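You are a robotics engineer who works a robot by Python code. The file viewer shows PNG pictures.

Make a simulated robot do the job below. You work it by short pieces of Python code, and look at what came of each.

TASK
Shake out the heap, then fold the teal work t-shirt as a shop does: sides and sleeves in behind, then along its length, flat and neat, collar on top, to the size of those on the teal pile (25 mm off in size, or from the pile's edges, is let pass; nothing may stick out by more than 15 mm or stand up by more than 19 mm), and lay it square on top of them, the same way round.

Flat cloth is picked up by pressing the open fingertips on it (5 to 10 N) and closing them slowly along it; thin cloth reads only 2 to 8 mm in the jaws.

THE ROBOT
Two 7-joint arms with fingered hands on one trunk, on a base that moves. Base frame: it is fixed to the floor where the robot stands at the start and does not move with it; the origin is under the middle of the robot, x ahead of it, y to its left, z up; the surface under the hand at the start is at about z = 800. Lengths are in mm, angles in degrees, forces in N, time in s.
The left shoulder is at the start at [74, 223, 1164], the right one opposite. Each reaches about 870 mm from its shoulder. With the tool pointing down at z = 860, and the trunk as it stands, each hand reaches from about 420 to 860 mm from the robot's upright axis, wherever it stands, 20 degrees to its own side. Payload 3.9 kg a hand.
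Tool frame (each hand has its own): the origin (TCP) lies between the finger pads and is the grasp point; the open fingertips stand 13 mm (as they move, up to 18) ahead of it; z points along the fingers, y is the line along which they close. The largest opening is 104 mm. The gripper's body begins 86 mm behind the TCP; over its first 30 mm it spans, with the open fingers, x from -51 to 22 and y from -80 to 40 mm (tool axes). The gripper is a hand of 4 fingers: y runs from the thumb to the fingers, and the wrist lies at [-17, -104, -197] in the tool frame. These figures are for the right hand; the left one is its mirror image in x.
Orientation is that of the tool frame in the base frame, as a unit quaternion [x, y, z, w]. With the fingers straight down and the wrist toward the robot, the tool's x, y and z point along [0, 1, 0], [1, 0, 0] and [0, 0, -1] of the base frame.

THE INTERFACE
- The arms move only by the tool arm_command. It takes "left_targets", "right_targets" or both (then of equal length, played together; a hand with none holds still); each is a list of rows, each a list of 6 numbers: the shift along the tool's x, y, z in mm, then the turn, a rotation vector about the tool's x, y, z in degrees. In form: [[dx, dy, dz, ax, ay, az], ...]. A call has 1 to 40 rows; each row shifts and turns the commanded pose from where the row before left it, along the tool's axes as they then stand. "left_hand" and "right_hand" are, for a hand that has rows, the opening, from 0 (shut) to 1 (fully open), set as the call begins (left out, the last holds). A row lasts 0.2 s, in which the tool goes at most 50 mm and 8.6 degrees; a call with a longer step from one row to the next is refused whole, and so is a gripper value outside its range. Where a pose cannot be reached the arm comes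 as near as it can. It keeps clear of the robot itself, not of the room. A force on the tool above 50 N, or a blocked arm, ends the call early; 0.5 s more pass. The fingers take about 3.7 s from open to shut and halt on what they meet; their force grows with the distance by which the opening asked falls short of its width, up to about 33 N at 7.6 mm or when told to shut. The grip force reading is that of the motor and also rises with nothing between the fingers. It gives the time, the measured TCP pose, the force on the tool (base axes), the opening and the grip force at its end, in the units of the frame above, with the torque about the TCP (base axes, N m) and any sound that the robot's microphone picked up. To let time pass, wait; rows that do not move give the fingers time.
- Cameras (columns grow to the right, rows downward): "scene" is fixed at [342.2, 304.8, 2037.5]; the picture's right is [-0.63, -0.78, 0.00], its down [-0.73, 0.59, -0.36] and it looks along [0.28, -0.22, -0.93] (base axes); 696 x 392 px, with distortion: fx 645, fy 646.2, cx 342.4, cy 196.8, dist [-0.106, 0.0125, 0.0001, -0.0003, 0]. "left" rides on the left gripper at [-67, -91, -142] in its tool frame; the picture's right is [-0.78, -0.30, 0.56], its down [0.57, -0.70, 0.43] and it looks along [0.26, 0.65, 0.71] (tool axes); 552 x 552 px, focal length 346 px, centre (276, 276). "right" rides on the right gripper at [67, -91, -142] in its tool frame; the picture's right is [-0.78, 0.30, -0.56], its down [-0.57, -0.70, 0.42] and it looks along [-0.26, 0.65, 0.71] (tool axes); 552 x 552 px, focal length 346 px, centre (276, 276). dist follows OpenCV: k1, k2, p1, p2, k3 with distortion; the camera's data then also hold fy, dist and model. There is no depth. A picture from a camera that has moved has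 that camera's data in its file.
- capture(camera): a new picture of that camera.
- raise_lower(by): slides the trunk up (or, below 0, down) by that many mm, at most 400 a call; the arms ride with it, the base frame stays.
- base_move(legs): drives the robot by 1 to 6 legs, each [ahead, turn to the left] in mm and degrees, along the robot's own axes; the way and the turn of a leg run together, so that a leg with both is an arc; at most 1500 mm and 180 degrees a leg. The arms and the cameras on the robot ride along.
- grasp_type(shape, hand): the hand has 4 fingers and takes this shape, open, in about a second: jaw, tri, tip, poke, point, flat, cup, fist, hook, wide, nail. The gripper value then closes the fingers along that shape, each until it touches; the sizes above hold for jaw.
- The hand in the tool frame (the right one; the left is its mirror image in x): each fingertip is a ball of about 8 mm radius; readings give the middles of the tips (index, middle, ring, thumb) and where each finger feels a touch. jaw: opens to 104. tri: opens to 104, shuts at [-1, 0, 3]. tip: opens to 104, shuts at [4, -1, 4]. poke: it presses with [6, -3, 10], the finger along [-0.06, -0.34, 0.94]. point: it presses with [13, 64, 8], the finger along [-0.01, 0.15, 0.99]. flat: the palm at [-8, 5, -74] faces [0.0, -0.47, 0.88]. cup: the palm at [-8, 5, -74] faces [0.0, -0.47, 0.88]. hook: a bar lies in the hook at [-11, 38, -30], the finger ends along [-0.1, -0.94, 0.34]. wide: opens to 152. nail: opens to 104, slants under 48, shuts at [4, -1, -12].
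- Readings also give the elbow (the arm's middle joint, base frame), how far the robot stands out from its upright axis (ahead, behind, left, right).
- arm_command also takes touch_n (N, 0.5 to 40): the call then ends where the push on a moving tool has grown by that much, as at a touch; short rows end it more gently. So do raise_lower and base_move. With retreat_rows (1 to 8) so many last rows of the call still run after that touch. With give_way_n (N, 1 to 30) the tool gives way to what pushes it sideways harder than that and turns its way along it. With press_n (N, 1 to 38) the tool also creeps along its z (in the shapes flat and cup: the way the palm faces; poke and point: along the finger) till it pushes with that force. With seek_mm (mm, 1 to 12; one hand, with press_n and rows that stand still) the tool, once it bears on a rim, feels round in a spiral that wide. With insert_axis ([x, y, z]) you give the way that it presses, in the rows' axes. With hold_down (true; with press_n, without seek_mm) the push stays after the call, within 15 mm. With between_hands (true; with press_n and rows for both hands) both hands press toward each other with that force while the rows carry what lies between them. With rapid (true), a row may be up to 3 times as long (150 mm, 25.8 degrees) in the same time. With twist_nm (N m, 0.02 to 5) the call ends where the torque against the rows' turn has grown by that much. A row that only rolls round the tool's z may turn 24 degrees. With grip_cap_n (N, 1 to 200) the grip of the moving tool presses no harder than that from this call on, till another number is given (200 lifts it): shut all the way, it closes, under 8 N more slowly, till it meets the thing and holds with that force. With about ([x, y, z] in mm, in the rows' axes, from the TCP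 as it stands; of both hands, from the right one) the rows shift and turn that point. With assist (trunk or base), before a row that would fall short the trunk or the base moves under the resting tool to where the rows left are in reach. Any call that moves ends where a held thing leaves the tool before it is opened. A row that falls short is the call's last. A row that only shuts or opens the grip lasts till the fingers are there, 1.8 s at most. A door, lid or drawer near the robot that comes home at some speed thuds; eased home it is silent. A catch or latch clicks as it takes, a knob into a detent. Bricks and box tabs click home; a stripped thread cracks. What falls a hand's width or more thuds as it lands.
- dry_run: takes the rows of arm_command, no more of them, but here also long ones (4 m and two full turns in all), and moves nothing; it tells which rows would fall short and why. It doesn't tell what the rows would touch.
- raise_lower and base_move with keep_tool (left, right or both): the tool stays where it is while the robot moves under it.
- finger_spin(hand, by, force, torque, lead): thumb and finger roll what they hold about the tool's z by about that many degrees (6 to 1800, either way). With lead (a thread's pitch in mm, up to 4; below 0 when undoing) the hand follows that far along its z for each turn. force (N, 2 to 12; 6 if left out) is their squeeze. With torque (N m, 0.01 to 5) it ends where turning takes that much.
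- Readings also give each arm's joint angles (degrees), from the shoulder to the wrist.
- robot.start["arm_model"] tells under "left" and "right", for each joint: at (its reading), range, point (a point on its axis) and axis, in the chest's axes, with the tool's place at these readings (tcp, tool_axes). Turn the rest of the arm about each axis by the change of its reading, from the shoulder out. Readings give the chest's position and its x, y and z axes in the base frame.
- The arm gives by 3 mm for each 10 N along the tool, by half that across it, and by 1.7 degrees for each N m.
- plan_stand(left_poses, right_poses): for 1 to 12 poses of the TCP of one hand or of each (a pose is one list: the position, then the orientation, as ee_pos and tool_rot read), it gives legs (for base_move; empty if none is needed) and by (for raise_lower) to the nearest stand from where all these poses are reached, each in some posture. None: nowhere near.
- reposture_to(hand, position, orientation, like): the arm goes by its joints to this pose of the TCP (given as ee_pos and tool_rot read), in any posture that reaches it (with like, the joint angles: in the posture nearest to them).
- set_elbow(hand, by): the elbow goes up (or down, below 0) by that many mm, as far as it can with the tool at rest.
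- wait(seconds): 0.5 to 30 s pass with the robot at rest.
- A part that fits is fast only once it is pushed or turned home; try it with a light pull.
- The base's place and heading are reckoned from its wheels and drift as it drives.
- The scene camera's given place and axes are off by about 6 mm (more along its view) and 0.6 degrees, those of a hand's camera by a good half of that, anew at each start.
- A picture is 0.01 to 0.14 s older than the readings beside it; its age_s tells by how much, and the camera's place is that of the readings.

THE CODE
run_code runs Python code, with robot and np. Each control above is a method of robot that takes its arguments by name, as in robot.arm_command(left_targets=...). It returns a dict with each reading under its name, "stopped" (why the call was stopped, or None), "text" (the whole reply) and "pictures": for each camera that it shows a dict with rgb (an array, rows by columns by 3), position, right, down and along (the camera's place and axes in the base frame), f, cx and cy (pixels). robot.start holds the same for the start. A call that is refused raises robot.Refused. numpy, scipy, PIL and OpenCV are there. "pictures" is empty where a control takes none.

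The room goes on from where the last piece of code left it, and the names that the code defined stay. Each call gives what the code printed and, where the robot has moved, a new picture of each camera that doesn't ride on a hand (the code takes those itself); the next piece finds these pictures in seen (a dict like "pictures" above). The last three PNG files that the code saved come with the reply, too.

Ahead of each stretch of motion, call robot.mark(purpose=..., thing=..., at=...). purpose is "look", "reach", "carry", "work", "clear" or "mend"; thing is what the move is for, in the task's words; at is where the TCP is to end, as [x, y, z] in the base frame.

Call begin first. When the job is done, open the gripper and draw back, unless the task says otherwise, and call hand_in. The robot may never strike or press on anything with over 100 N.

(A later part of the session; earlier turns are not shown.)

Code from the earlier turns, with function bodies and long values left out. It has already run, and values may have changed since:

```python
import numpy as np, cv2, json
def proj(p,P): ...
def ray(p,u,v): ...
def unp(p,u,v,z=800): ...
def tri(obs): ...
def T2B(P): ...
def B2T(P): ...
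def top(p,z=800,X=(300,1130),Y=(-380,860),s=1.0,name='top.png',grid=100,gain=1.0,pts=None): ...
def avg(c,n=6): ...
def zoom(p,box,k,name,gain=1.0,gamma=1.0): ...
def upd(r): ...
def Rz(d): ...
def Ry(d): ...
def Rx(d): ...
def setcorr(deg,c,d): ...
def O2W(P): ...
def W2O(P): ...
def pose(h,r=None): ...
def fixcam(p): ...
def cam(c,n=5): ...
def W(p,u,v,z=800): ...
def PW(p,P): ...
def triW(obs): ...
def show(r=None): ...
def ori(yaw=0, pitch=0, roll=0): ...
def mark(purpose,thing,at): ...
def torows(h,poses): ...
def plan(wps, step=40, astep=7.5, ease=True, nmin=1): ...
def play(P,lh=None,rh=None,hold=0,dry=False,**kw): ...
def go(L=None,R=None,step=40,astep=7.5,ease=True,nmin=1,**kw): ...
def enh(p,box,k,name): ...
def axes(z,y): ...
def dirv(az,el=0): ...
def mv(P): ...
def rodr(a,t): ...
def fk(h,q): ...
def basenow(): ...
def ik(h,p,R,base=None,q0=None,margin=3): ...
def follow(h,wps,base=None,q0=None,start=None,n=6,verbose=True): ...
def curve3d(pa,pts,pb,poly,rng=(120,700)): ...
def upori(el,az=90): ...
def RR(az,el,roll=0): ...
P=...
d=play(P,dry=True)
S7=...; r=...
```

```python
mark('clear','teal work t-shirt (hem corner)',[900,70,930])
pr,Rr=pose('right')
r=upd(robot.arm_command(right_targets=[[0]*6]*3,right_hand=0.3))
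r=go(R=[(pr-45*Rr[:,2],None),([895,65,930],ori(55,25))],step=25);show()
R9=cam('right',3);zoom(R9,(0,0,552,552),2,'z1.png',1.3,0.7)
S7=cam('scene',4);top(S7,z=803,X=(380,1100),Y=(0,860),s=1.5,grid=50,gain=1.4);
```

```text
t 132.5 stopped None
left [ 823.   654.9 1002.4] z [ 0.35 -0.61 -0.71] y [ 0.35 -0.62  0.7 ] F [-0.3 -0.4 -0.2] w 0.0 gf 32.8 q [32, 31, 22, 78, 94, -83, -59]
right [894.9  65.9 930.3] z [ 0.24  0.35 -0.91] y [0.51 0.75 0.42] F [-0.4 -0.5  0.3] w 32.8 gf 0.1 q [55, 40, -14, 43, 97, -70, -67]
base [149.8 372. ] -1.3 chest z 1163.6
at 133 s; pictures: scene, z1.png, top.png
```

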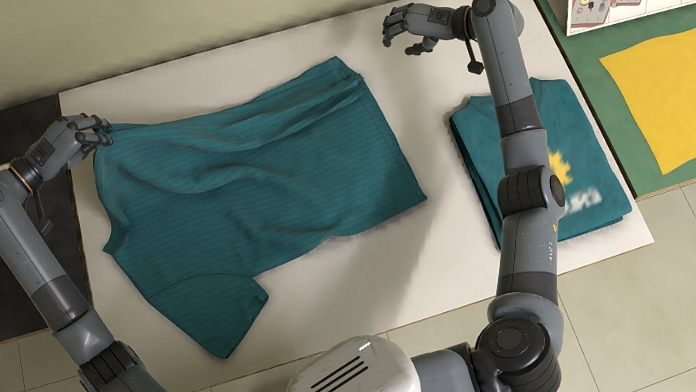

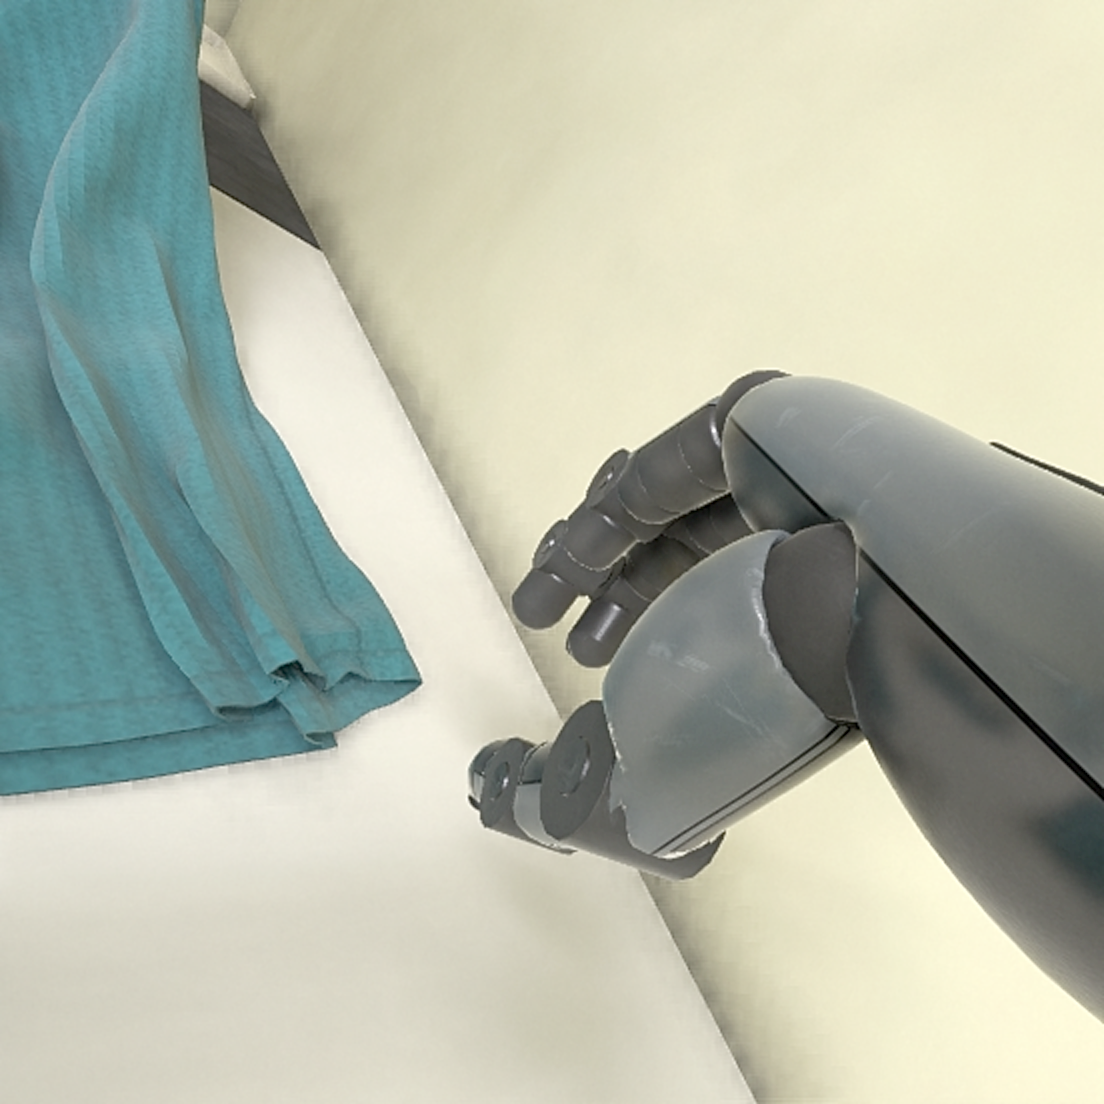

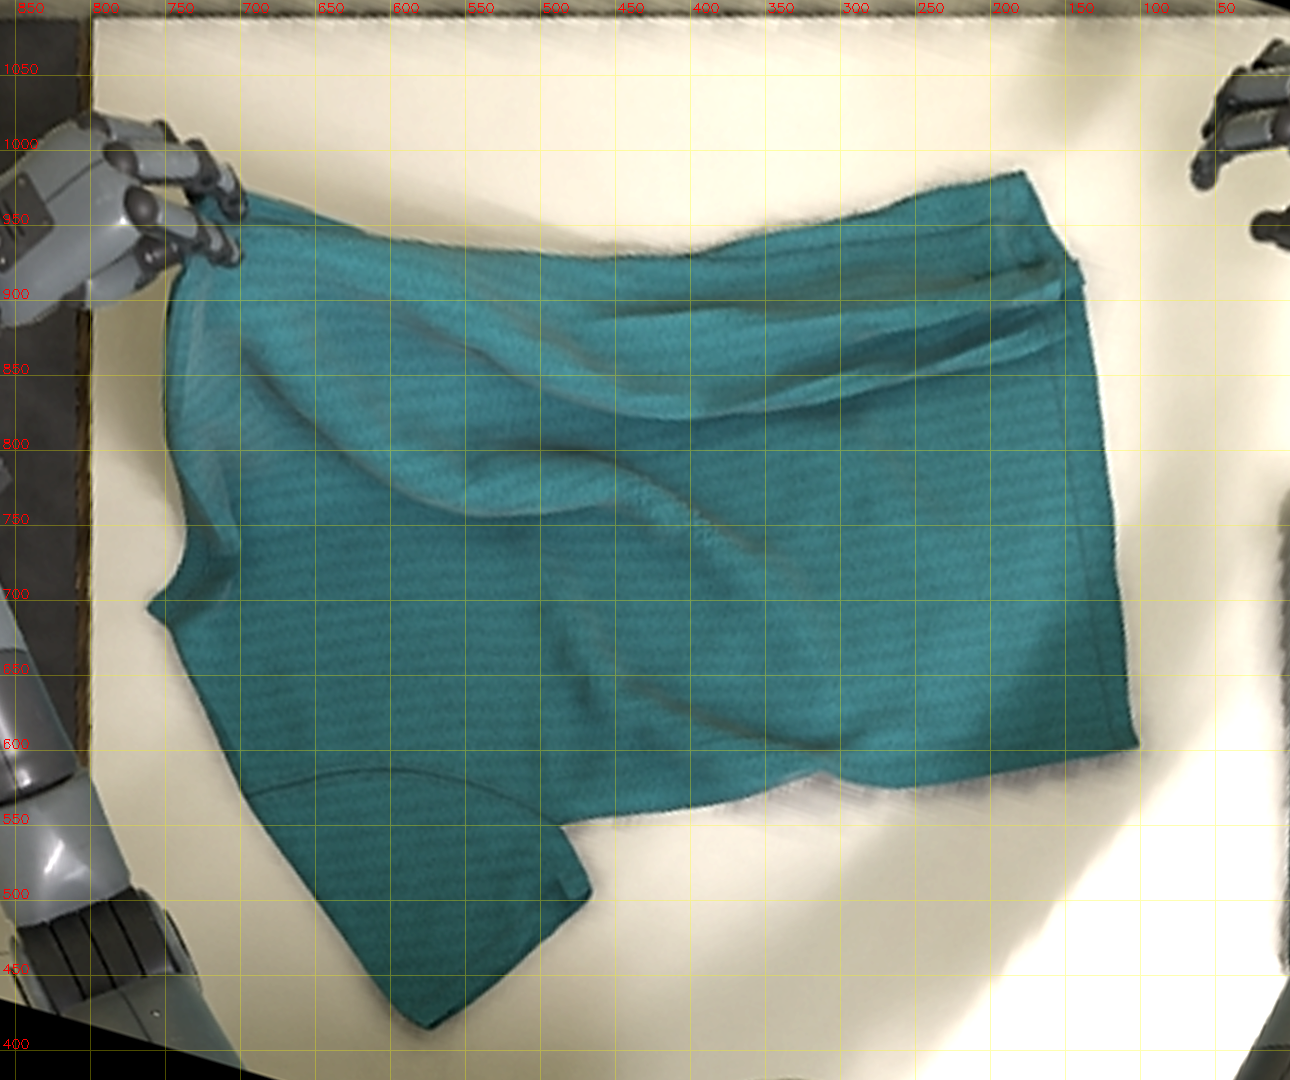

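```python
mark('reach','teal work t-shirt (hem corner)',[950,190,820])
R10=R9
P=plan({'right':[([935,150,875],ori(15,15))]},step=25);d=play(P,dry=True)
if 'every row' in d['text']:
    r=play(P);show()
    R11=cam('right',4);zoom(R11,(0,0,552,552),2,'z1.png',1.3,0.7);zoom(R10,(90,260,250,400),7,'z2.png',1.4,0.8)
```

```text
every row is in reach
right fingertips at the last pose, as now bent (base frame): [[974.0, -182.0, 877.0], [972.0, -202.0, 877.0], [968.0, -221.0, 880.0], [927.0, -186.0, 865.0]]
t 134.4 stopped None
left [ 822.8  655.  1002.6] z [ 0.35 -0.61 -0.71] y [ 0.35 -0.62  0.7 ] F [-0.2 -0.3 -0.2] w 0.0 gf 32.9 q [32, 31, 22, 78, 94, -83, -59]
right [936.1 150.1 874.2] z [ 0.25  0.07 -0.97] y [0.93 0.24 0.26] F [-0.2 -0.4  0.1] w 32.8 gf 0.1 q [46, 33, -34, 68, 39, -43, 15]
base [149.8 372. ] -1.3 chest z 1162.8
at 134 s; pictures: scene, z1.png, z2.png
```

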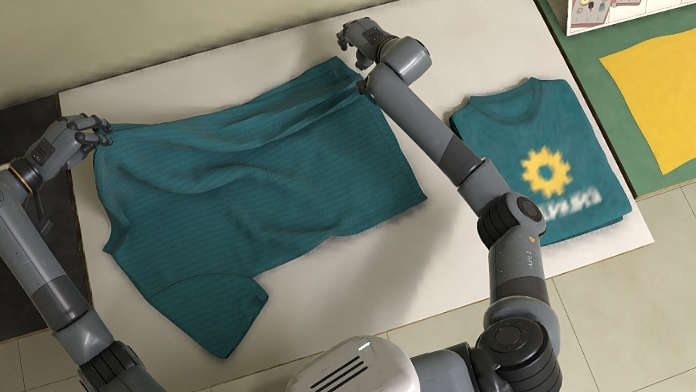

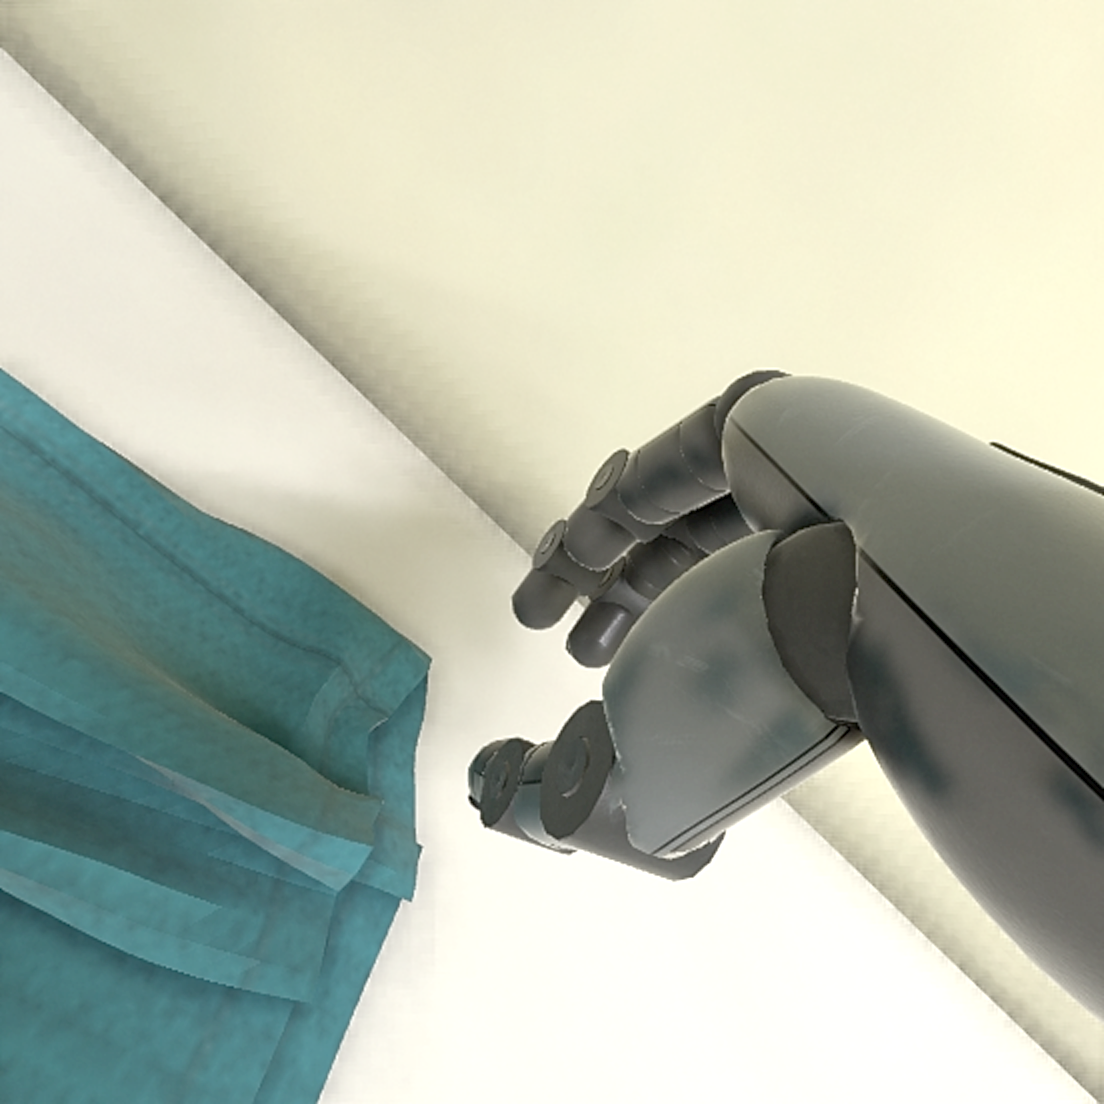

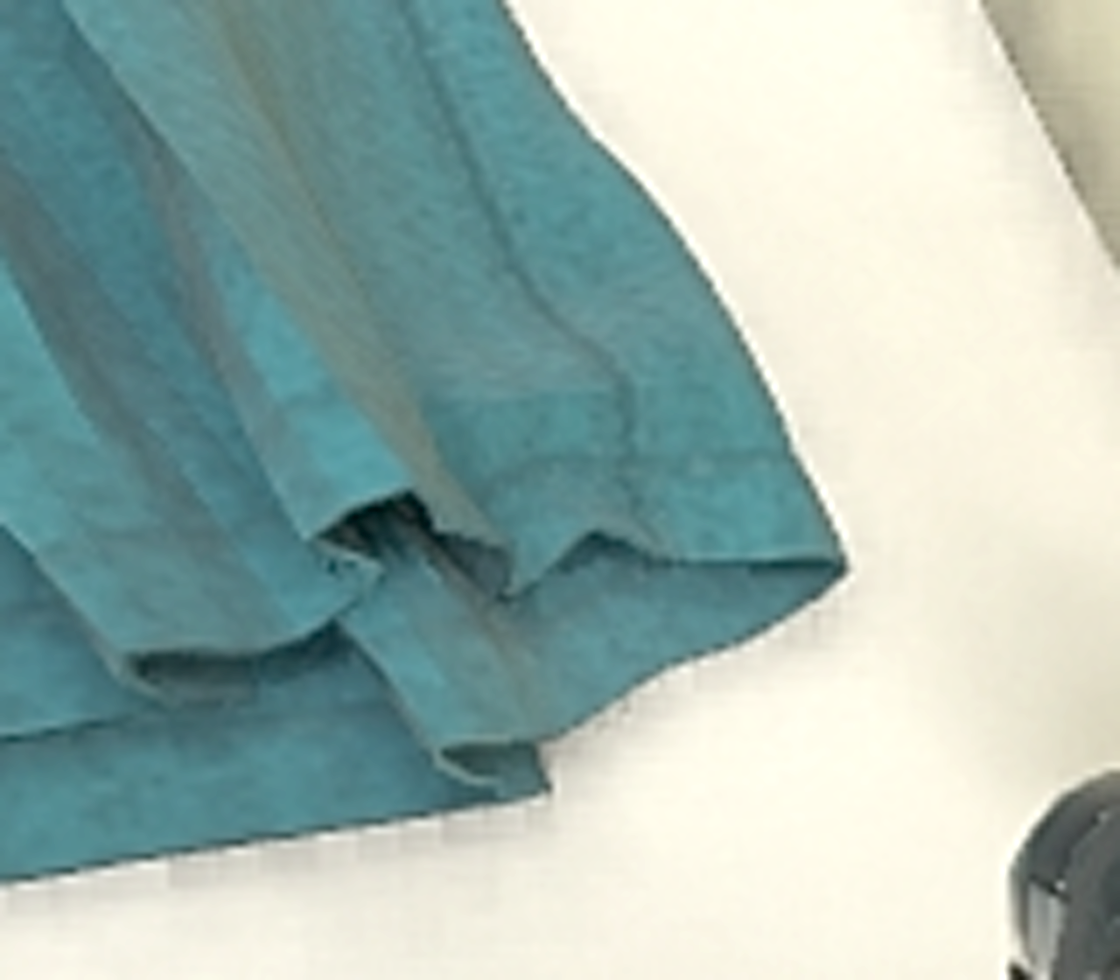

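```python
print('seam hem',triW([(R10,184.3,339.3),(R11,194,358)]))
print('seam 20',triW([(R10,179.5,325),(R11,180,350)]))
print('seam 40',triW([(R10,178,312),(R11,168,330)]))
print('corner',triW([(R10,211,341),(R11,215,329)]),W(S7,336,56,803))
print('pleat',triW([(R10,149,330.5),(R11,187,424)]))
print('front pleat',triW([(R10,168.5,373),(R11,210,423)]))
b=basenow()
for dz in (0,-60,-90):
    follow('right',[([955,190,815],ori(12,4))],(b[0],b[1],b[2],b[3]+dz))
    follow('left',[pose('left')],(b[0],b[1],b[2],b[3]+dz))
top(R11,z=804,X=(850,1020),Y=(110,330),s=5,grid=20,gain=1.5);
```

```text
seam hem (array([953.8, 172.7, 803.3]), [array([ 0.6, -0.2]), array([-0.6,  0.6])])
seam 20 (array([946.1, 183. , 810.3]), [array([-0.3,  0.1]), array([ 0.4, -0.4])])
seam 40 (array([947.7, 197.2, 813.4]), [array([ 0.5, -0.1]), array([-0.5,  0.4])])
corner (array([988. , 175. , 801.8]), [array([ 0.6, -0.2]), array([-0.6,  0.6])]) [984.50347225 177.76116891 803.        ]
pleat (array([899.2, 155.5, 829.8]), [array([ 0.7, -0.2]), array([-0.8,  0.8])])
front pleat (array([930.2, 138.4, 798.2]), [array([ 0.5, -0.1]), array([-0.4,  0.5])])
right [955. 190. 815.] err 0/0 [ 61  18 -41  35  45 -43  10] elb [ 497.  121. 1055.] wr [ 843.  149. 1004.]
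left [ 823.  655. 1003.] err 0/0 [ 33  31  21  78  94 -83 -59] elb [412. 729. 980.] wr [ 732.  848. 1069.]
right [955. 190. 815.] err 0/0 [ 61  24 -39  47  44 -51  14] elb [ 496.   95. 1003.] wr [ 843.  149. 1004.]
left [ 823.  655. 1003.] err 0/0 [ 36  34  22  81  94 -84 -52] elb [424. 737. 938.] wr [ 732.  848. 1069.]
right [955. 190. 815.] err 0/0 [ 62  25 -38  50  44 -55  15] elb [498.  88. 981.] wr [ 843.  149. 1004.]
left [ 823.  655. 1003.] err 0/0 [ 38  35  22  81  94 -84 -49] elb [431. 740. 919.] wr [ 732.  848. 1069.]
at 134 s; pictures: top.png
```

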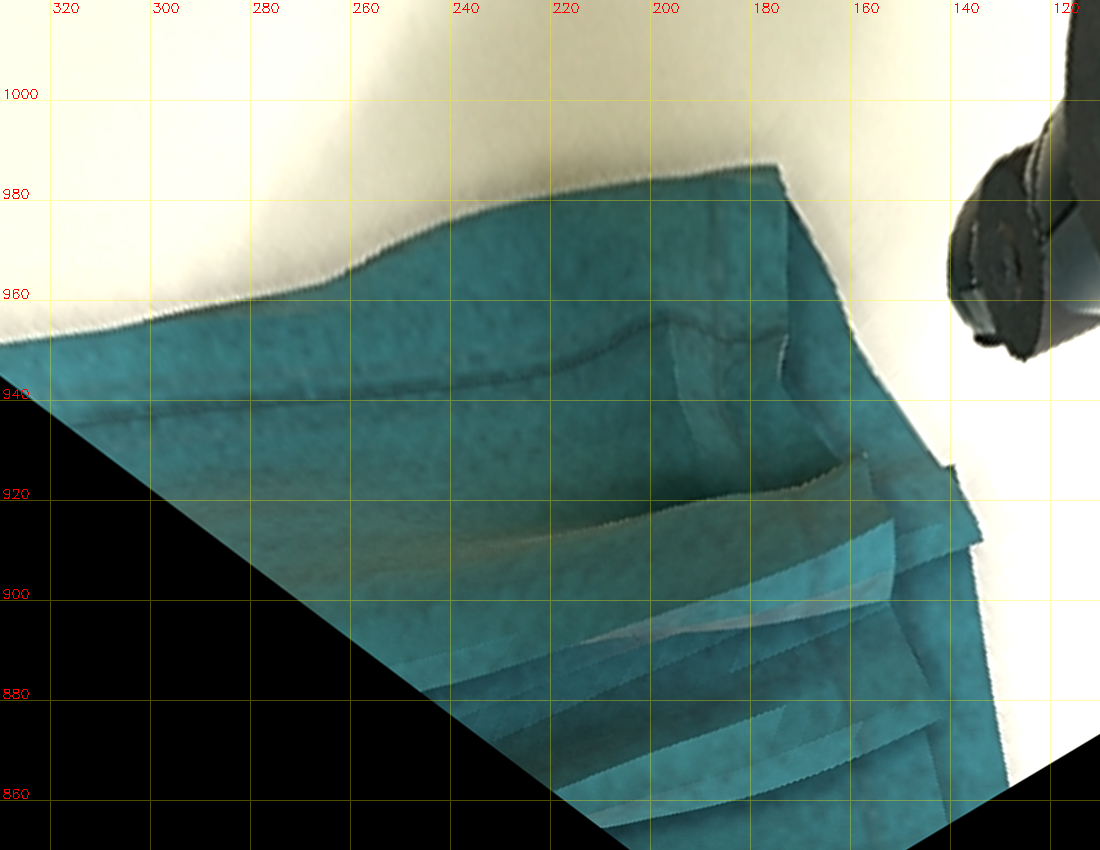

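```python
r=go(R=[([950,194,835],ori(8,3))],step=22,rh=0.27)
r=go(R=[([950,194,808],None)],step=2.5,ease=False,touch_n=1.5);show();print(r['right_fingertips'])
R12=cam('right',3);zoom(R12,(130,250,370,490),4,'z1.png',1.6,0.7);
```

```text
STOP stopped in row 11 (right hand): the force on the tool changed by as much as was asked; the commanded pose now lies on the row's line, as far along as the tool got
t 138.3 stopped stopped in row 11 (right hand): the force on the tool changed by as much as was asked; the commanded pose now lies on the row's line, as far along as the tool got
left [ 822.5  655.  1002.7] z [ 0.35 -0.61 -0.71] y [ 0.35 -0.62  0.7 ] F [-0.4 -0.5 -0.2] w 0.0 gf 33.2 q [32, 31, 22, 78, 94, -83, -59]
right [950.2 194.3 814.3] z [ 0.05  0.   -1.  ] y [0.99 0.14 0.05] F [ 0.  -0.3  1.8] w 27.9 gf 0.1 q [59, 18, -40, 39, 38, -46, 18]
base [149.8 372. ] -1.3 chest z 1162.8
[[8.7, 20.8, 3.6], [-10.9, 22.4, 4.0], [-30.8, 21.7, 0.3], [0.4, -21.8, 3.1]]
at 138 s; pictures: scene, z1.png
```

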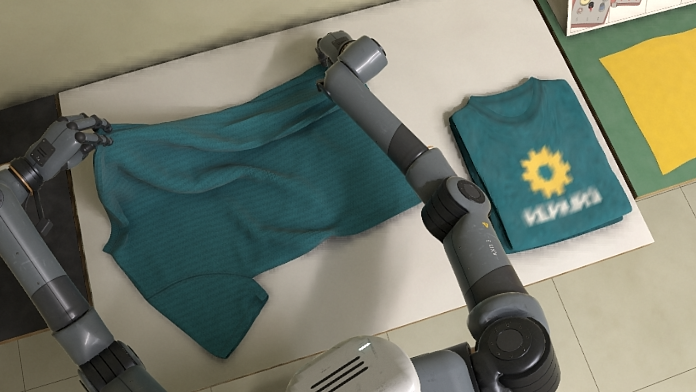

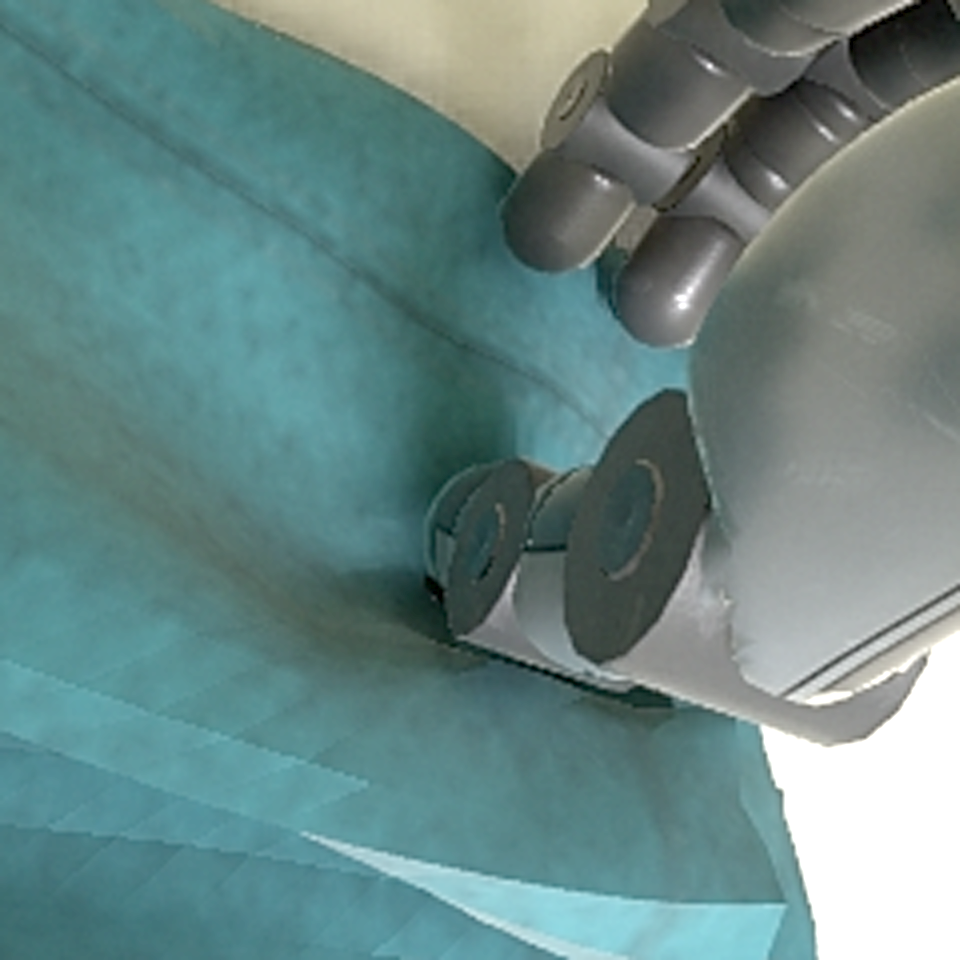

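```python
r=upd(robot.arm_command(right_targets=[[0,0,-0.8,0,0,0]]+[[0]*6]*6,right_hand=0.0));show();print(r['right_fingertips'])
R12=cam('right',3);zoom(R12,(130,250,370,490),4,'z1.png',1.6,0.7)
mark('work','teal work t-shirt (smooth out)',[900,115,990])
pr,Rr=pose('right')
r=go(R=[(pr+[0,-12,45],None)],step=12);show()
R12=cam('right',3);zoom(R12,(0,0,552,552),2,'z2.png',1.4,0.7);
```

```text
t 141.6 stopped None
left [ 822.3  655.1 1002.8] z [ 0.35 -0.61 -0.71] y [ 0.35 -0.62  0.7 ] F [-0.4 -0.5 -0.2] w 0.0 gf 32.7 q [32, 31, 22, 78, 94, -83, -59]
right [949.8 193.4 815.3] z [ 0.05  0.   -1.  ] y [0.99 0.14 0.05] F [-0.5 -0.1  2.7] w 0.0 gf 32.5 q [59, 18, -40, 40, 38, -46, 18]
base [149.8 372. ] -1.3 chest z 1162.8
[[6.6, 1.8, 2.3], [-11.1, 3.4, 5.6], [-29.0, 1.1, 1.0], [-1.5, -2.9, 2.4]]
t 143.1 stopped None
left [ 822.8  655.  1002.6] z [ 0.35 -0.61 -0.71] y [ 0.35 -0.62  0.7 ] F [-0.5 -0.4 -0.1] w 0.0 gf 32.6 q [32, 31, 22, 78, 94, -83, -59]
right [949.6 181.7 859.1] z [ 0.05  0.   -1.  ] y [0.99 0.14 0.05] F [-0.1 -0.   0.2] w 0.0 gf 32.7 q [59, 23, -38, 48, 38, -53, 19]
base [149.8 372. ] -1.3 chest z 1162.8
at 143 s; pictures: scene, z1.png, z2.png
```

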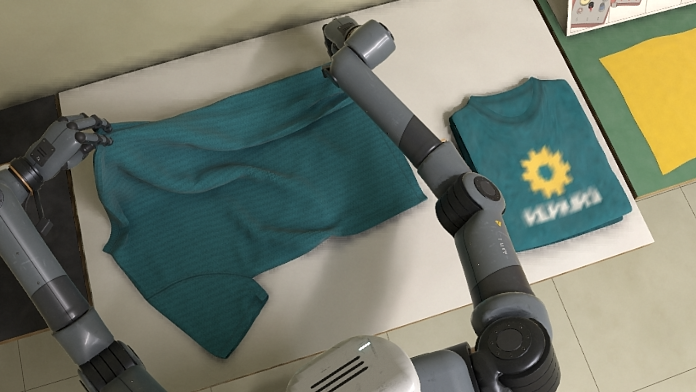

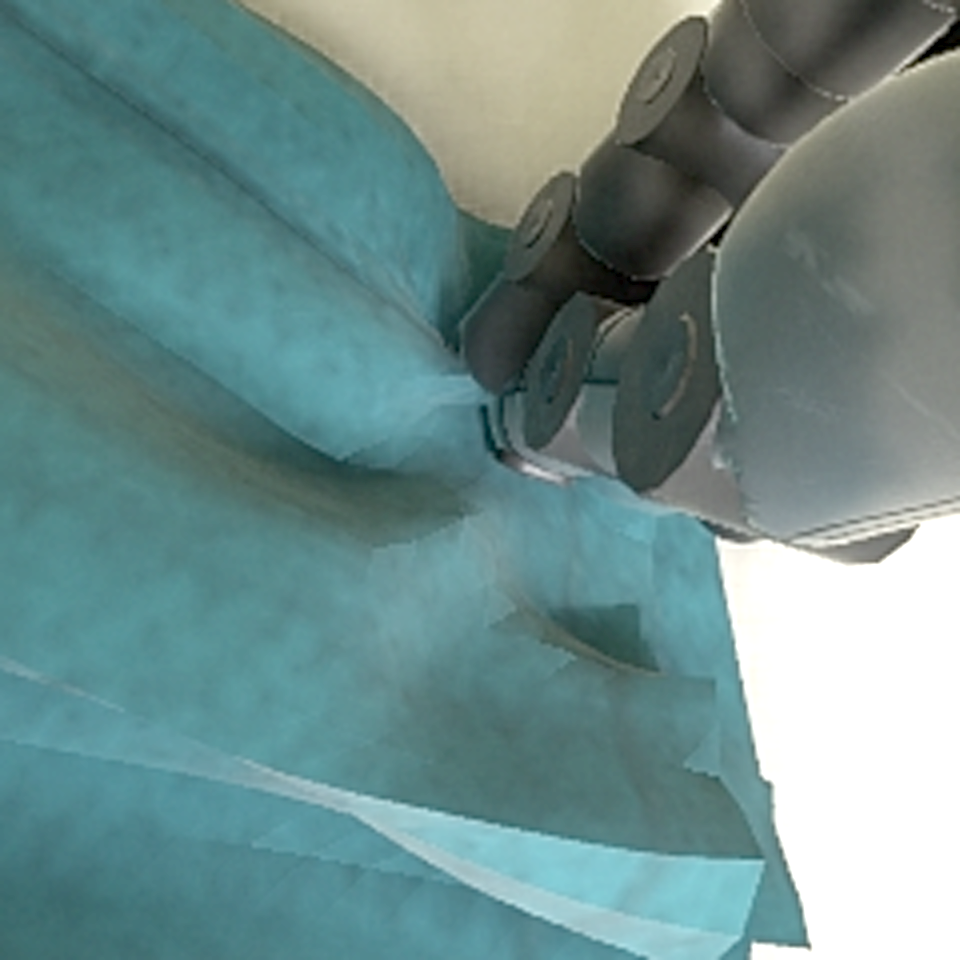

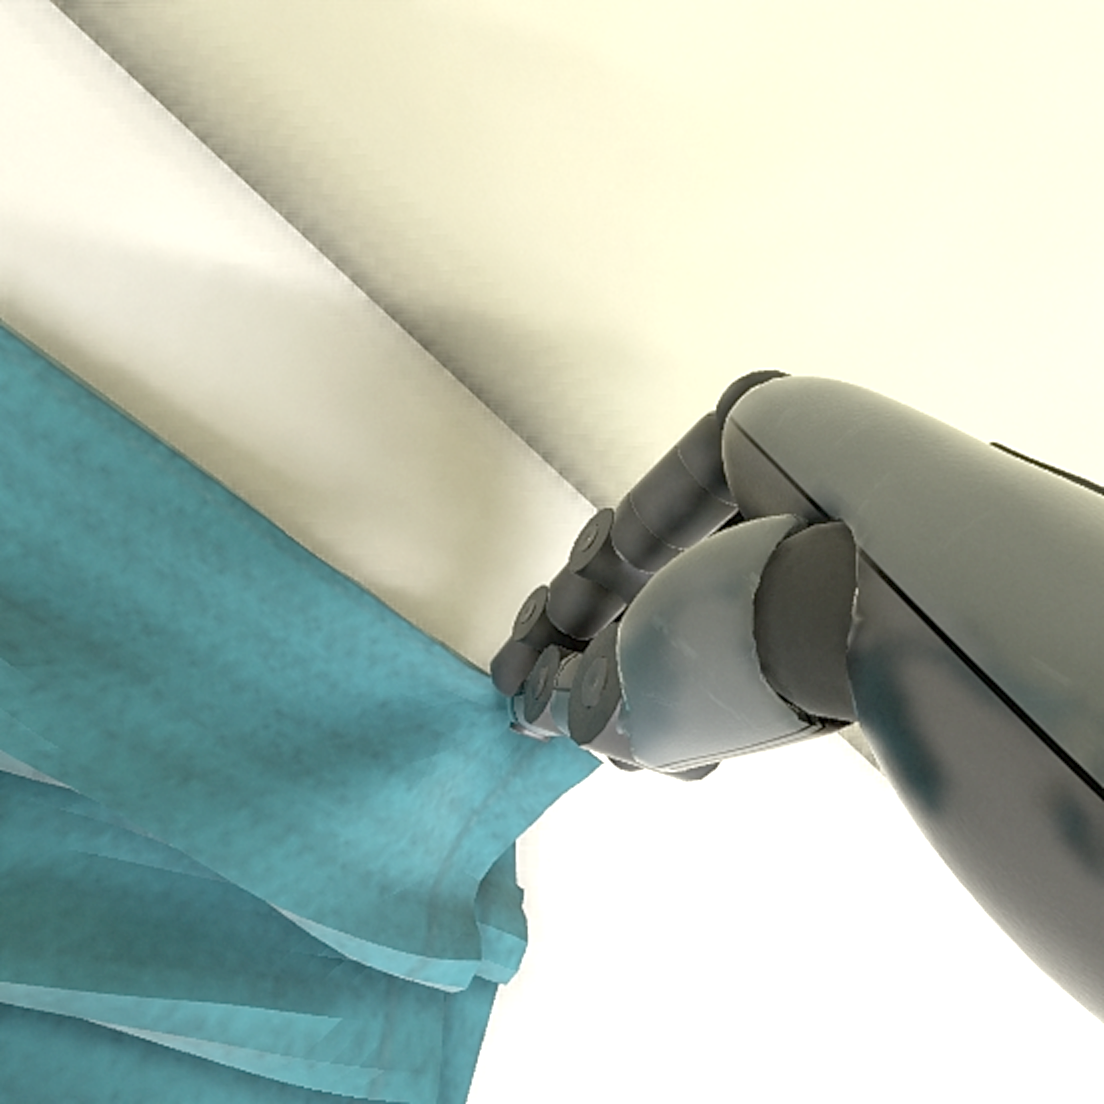

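```python
Lw=[([815,668,1020],None),([740,680,1110],ori(-62,48)),([640,680,1190],ori(-65,52)),([565,680,1235],ori(-68,55))]
Rw=[([885,135,975],ori(10,15)),([765,125,1110],ori(15,30)),([655,125,1195],ori(20,42)),([570,125,1245],ori(25,50))]
P=plan({'left':Lw,'right':Rw},step=24)
print([round(np.linalg.norm(a[0]-b[0])) for a,b in zip(P['left'],P['right'])])
d=play(P,dry=True)
if 'every row' in d['text']:
    r=play(P,hold=3);show()
    R12=cam('right',2);zoom(R12,(0,0,552,552),2,'z1.png',1.3,0.7)
    S7=cam('scene',2);enh(S7,(0,0,600,392),2.2,'z2.png')
```

```text
[513, 519, 524, 530, 535, 538, 540, 543, 546, 549, 551, 554, 555, 556, 555, 555, 555, 555, 555, 555, 555, 555, 555, 555, 555]
right hand would fall short: row 24, 25 (row 24: joint 2, 4 at its end (1 is at the shoulder); short by 5.0 mm and 0.0 degrees; another posture of the arm reaches the last pose; with assist the robot looks for a place from which the rows are in reach)
left fingertips at the last pose, as now bent (base frame): [[785.0, 440.0, 1231.0], [802.0, 427.0, 1240.0], [820.0, 440.0, 1235.0], [800.0, 441.0, 1234.0]]
right fingertips at the last pose, as now bent (base frame): [[603.0, -74.0, 1244.0], [607.0, -92.0, 1245.0], [602.0, -110.0, 1245.0], [600.0, -83.0, 1241.0]]
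at 143 s; pictures: scene
```

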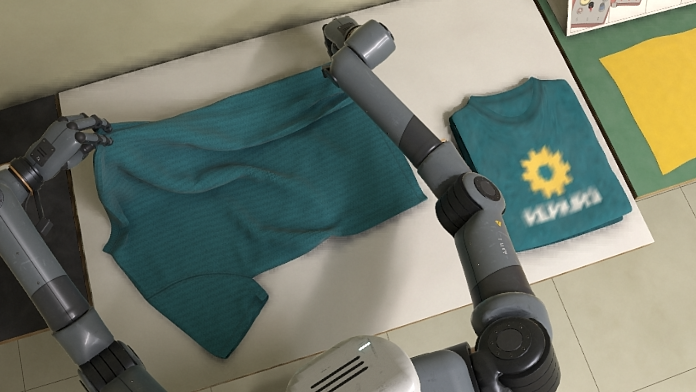

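```python
Rw=[([885,135,975],ori(14,15)),([765,125,1110],ori(26,28)),([655,125,1195],ori(38,38)),([570,125,1245],ori(48,44))]
P=plan({'left':Lw,'right':Rw},step=24)
d=play(P,dry=True)
if 'every row' in d['text']:
    r=play(P,hold=3);show()
    R12=cam('right',2);zoom(R12,(0,0,552,552),2,'z1.png',1.3,0.7)
    S7=cam('scene',2);enh(S7,(0,0,600,392),2.2,'z2.png')
```

```text
every row is in reach
left fingertips at the last pose, as now bent (base frame): [[785.0, 440.0, 1231.0], [802.0, 427.0, 1240.0], [820.0, 440.0, 1235.0], [800.0, 441.0, 1234.0]]
right fingertips at the last pose, as now bent (base frame): [[599.0, -73.0, 1243.0], [611.0, -87.0, 1244.0], [613.0, -106.0, 1245.0], [600.0, -83.0, 1241.0]]
t 148.9 stopped None
left [ 565.2  679.5 1235.4] z [ 0.31 -0.76 -0.57] y [ 0.22 -0.53  0.82] F [-0.4 -0.6 -0.4] w 0.0 gf 32.6 q [19, 38, 53, 120, 124, -93, -18]
right [ 570.1  124.6 1244.4] z [ 0.46  0.51 -0.72] y [0.48 0.54 0.69] F [ 0.  -0.3  0.1] w 0.0 gf 33.1 q [13, 48, 43, 140, 103, -76, 1]
base [149.8 372. ] -1.3 chest z 1163.0
at 150 s; pictures: scene, z1.png, z2.png
```

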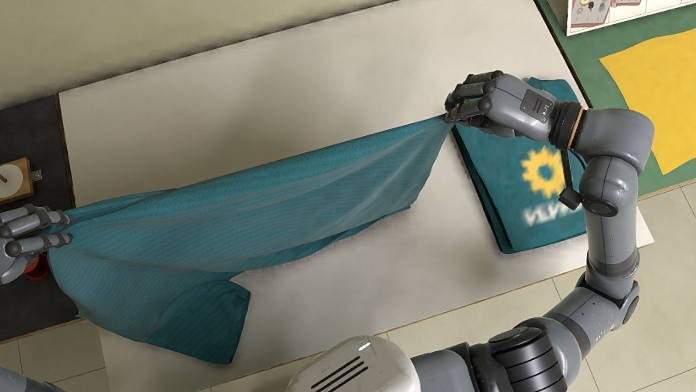

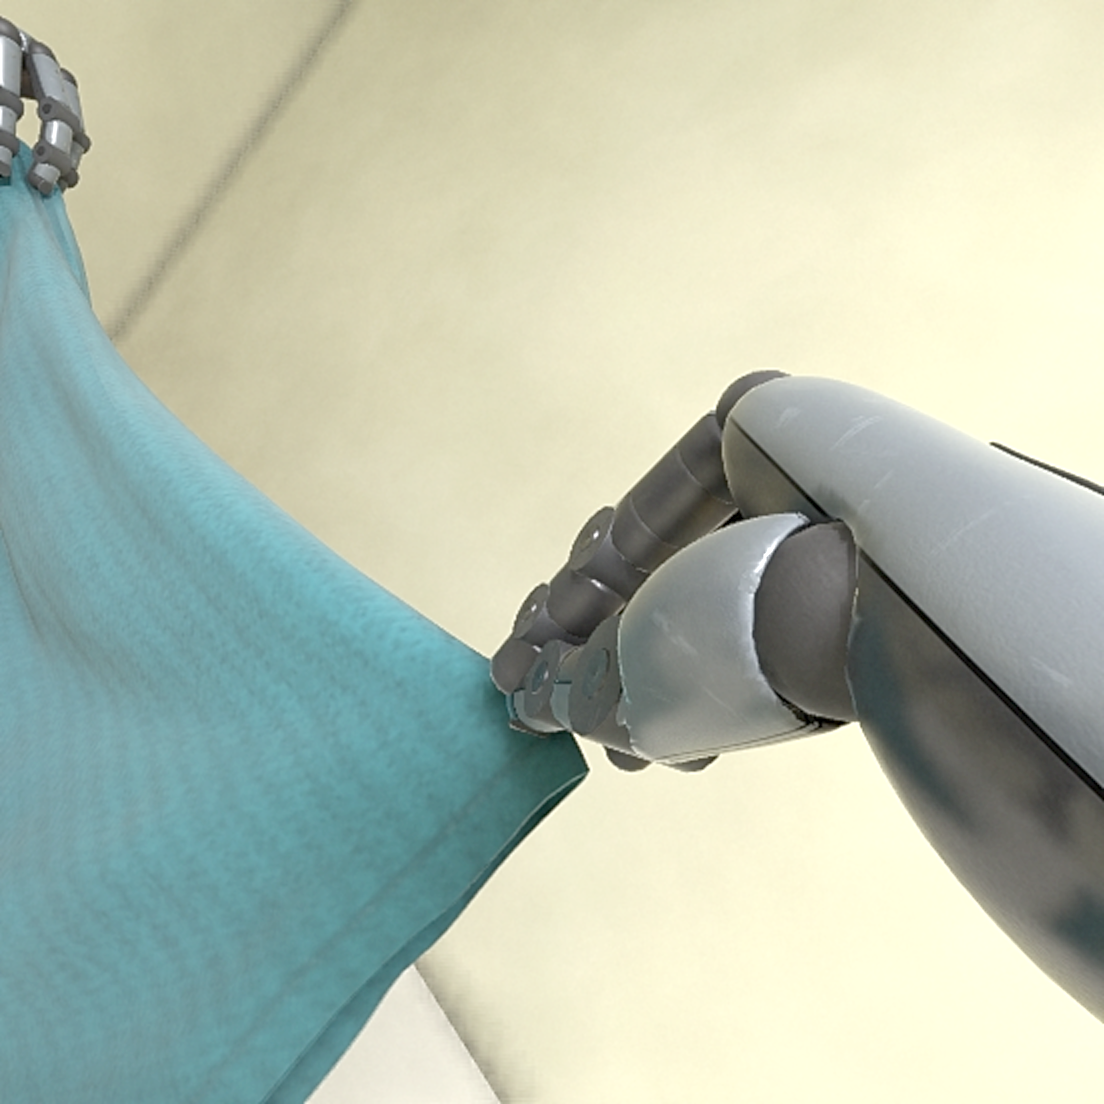

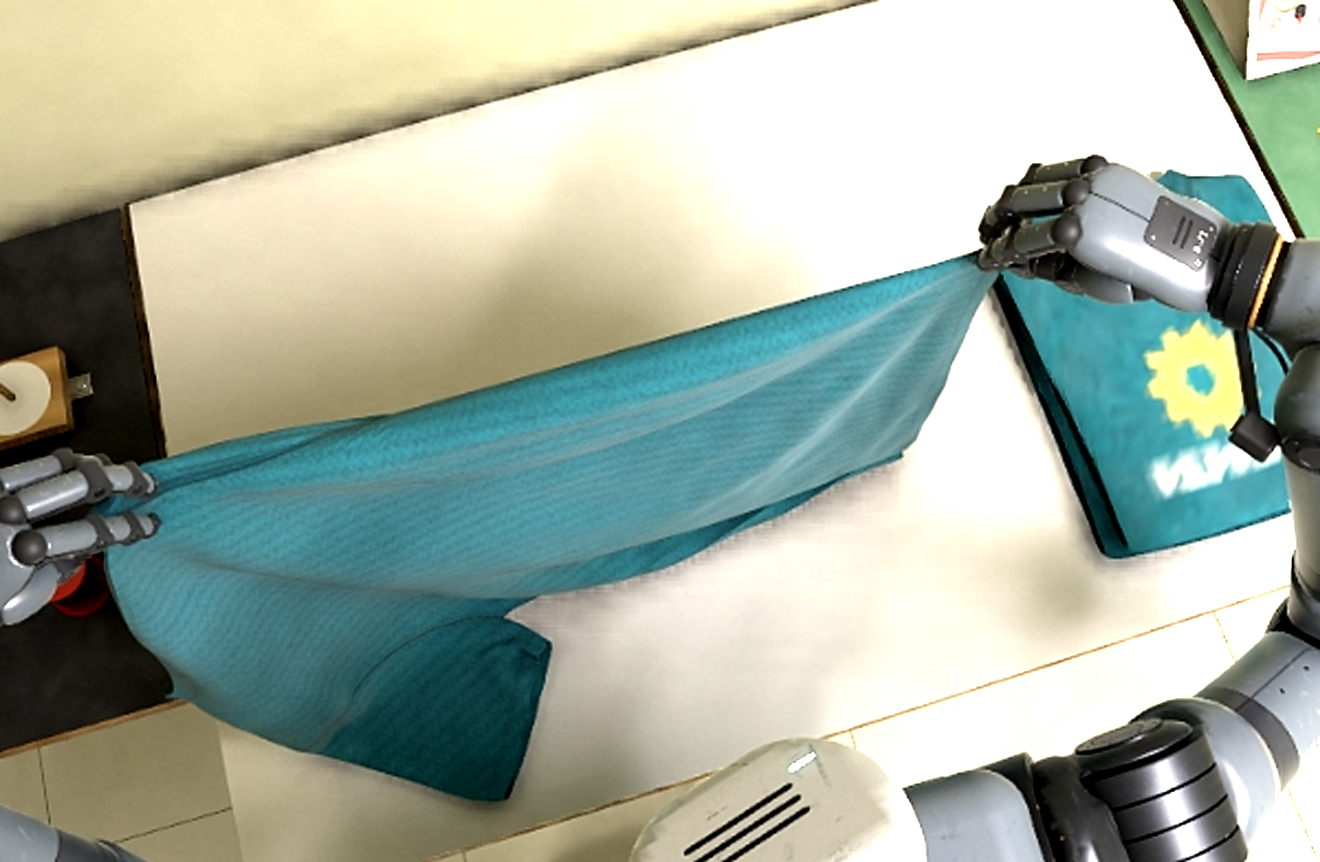

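```python
P=plan({'left':[([552,684,1262],ori(-70,56))],'right':[([548,115,1278],ori(54,45))]},step=12)
d=play(P,dry=True)
if 'every row' in d['text']:
    r=play(P,hold=3);show()
    S7=cam('scene',2);enh(S7,(0,0,600,392),2.2,'z2.png')
```

```text
every row is in reach
left fingertips at the last pose, as now bent (base frame): [[774.0, 449.0, 1257.0], [791.0, 436.0, 1267.0], [809.0, 447.0, 1261.0], [790.0, 449.0, 1262.0]]
right fingertips at the last pose, as now bent (base frame): [[575.0, -74.0, 1277.0], [587.0, -87.0, 1277.0], [592.0, -106.0, 1278.0], [576.0, -84.0, 1275.0]]
t 152.0 stopped None
left [ 552.   684.  1261.5] z [ 0.28 -0.78 -0.56] y [ 0.19 -0.53  0.83] F [-0.4 -1.  -0.3] w 0.0 gf 33.0 q [22, 41, 55, 118, 127, -94, -15]
right [ 548.6  115.1 1278.5] z [ 0.42  0.58 -0.7 ] y [0.41 0.57 0.71] F [-0.1  0.1 -0.1] w 0.0 gf 33.0 q [19, 50, 48, 135, 112, -80, 0]
base [149.8 372. ] -1.3 chest z 1163.0
at 153 s; pictures: scene, z2.png
```

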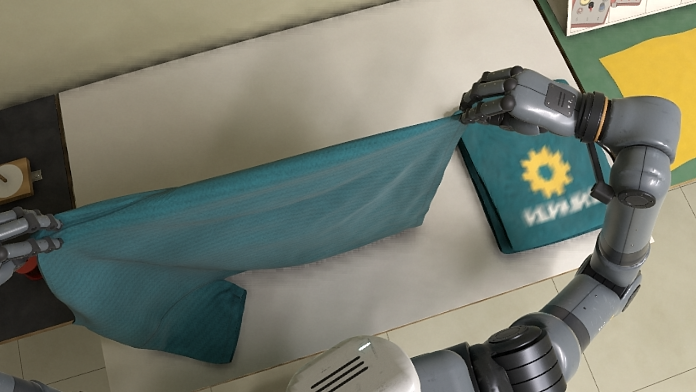

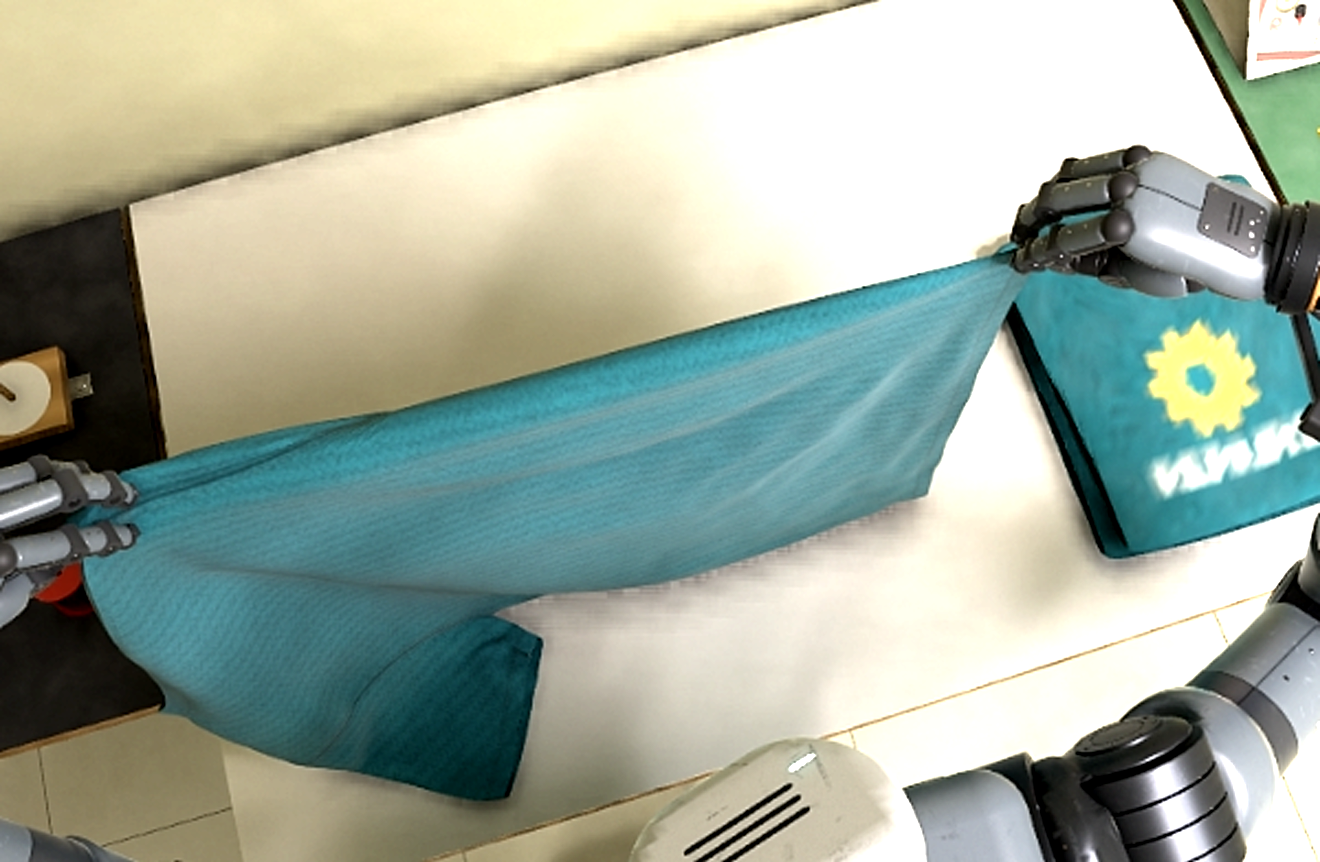

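```python
mark('carry','teal work t-shirt (lay out back up)',[818,684,1018])
Lw=[([595,684,1212],ori(-68,54)),([700,684,1112],ori(-64,50)),([818,684,1018],ori(-60,45))]
Rw=[([592,114,1222],ori(48,42)),([708,114,1118],ori(32,32)),([835,114,1020],ori(18,20))]
P=plan({'left':Lw,'right':Rw},step=20)
d=play(P,dry=True)
if 'every row' in d['text']:
    r=play(P,hold=2);show()
    R12=cam('right',2);zoom(R12,(0,0,552,552),2,'z1.png',1.3,0.7)
    S7=cam('scene',4);top(S7,z=803,X=(360,1100),Y=(0,860),s=1.5,grid=50,gain=1.4);
```

```text
every row is in reach
left fingertips at the last pose, as now bent (base frame): [[1023.0, 354.0, 1015.0], [1042.0, 342.0, 1021.0], [1058.0, 357.0, 1018.0], [1039.0, 355.0, 1019.0]]
right fingertips at the last pose, as now bent (base frame): [[846.0, -179.0, 1017.0], [849.0, -197.0, 1015.0], [841.0, -215.0, 1019.0], [843.0, -188.0, 1018.0]]
t 157.6 stopped None
left [ 818.3  683.1 1019. ] z [ 0.35 -0.62 -0.7 ] y [ 0.35 -0.61  0.71] F [-0.3 -1.3 -0.1] w 0.0 gf 32.6 q [34, 33, 25, 76, 94, -86, -59]
right [ 834.1  113.2 1020. ] z [ 0.32  0.1  -0.94] y [0.89 0.29 0.34] F [-0.3  0.7  0.3] w 0.0 gf 32.7 q [32, 47, -15, 105, 45, -62, 15]
base [149.8 372. ] -1.3 chest z 1163.0
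at 158 s; pictures: scene, z1.png, top.png
```

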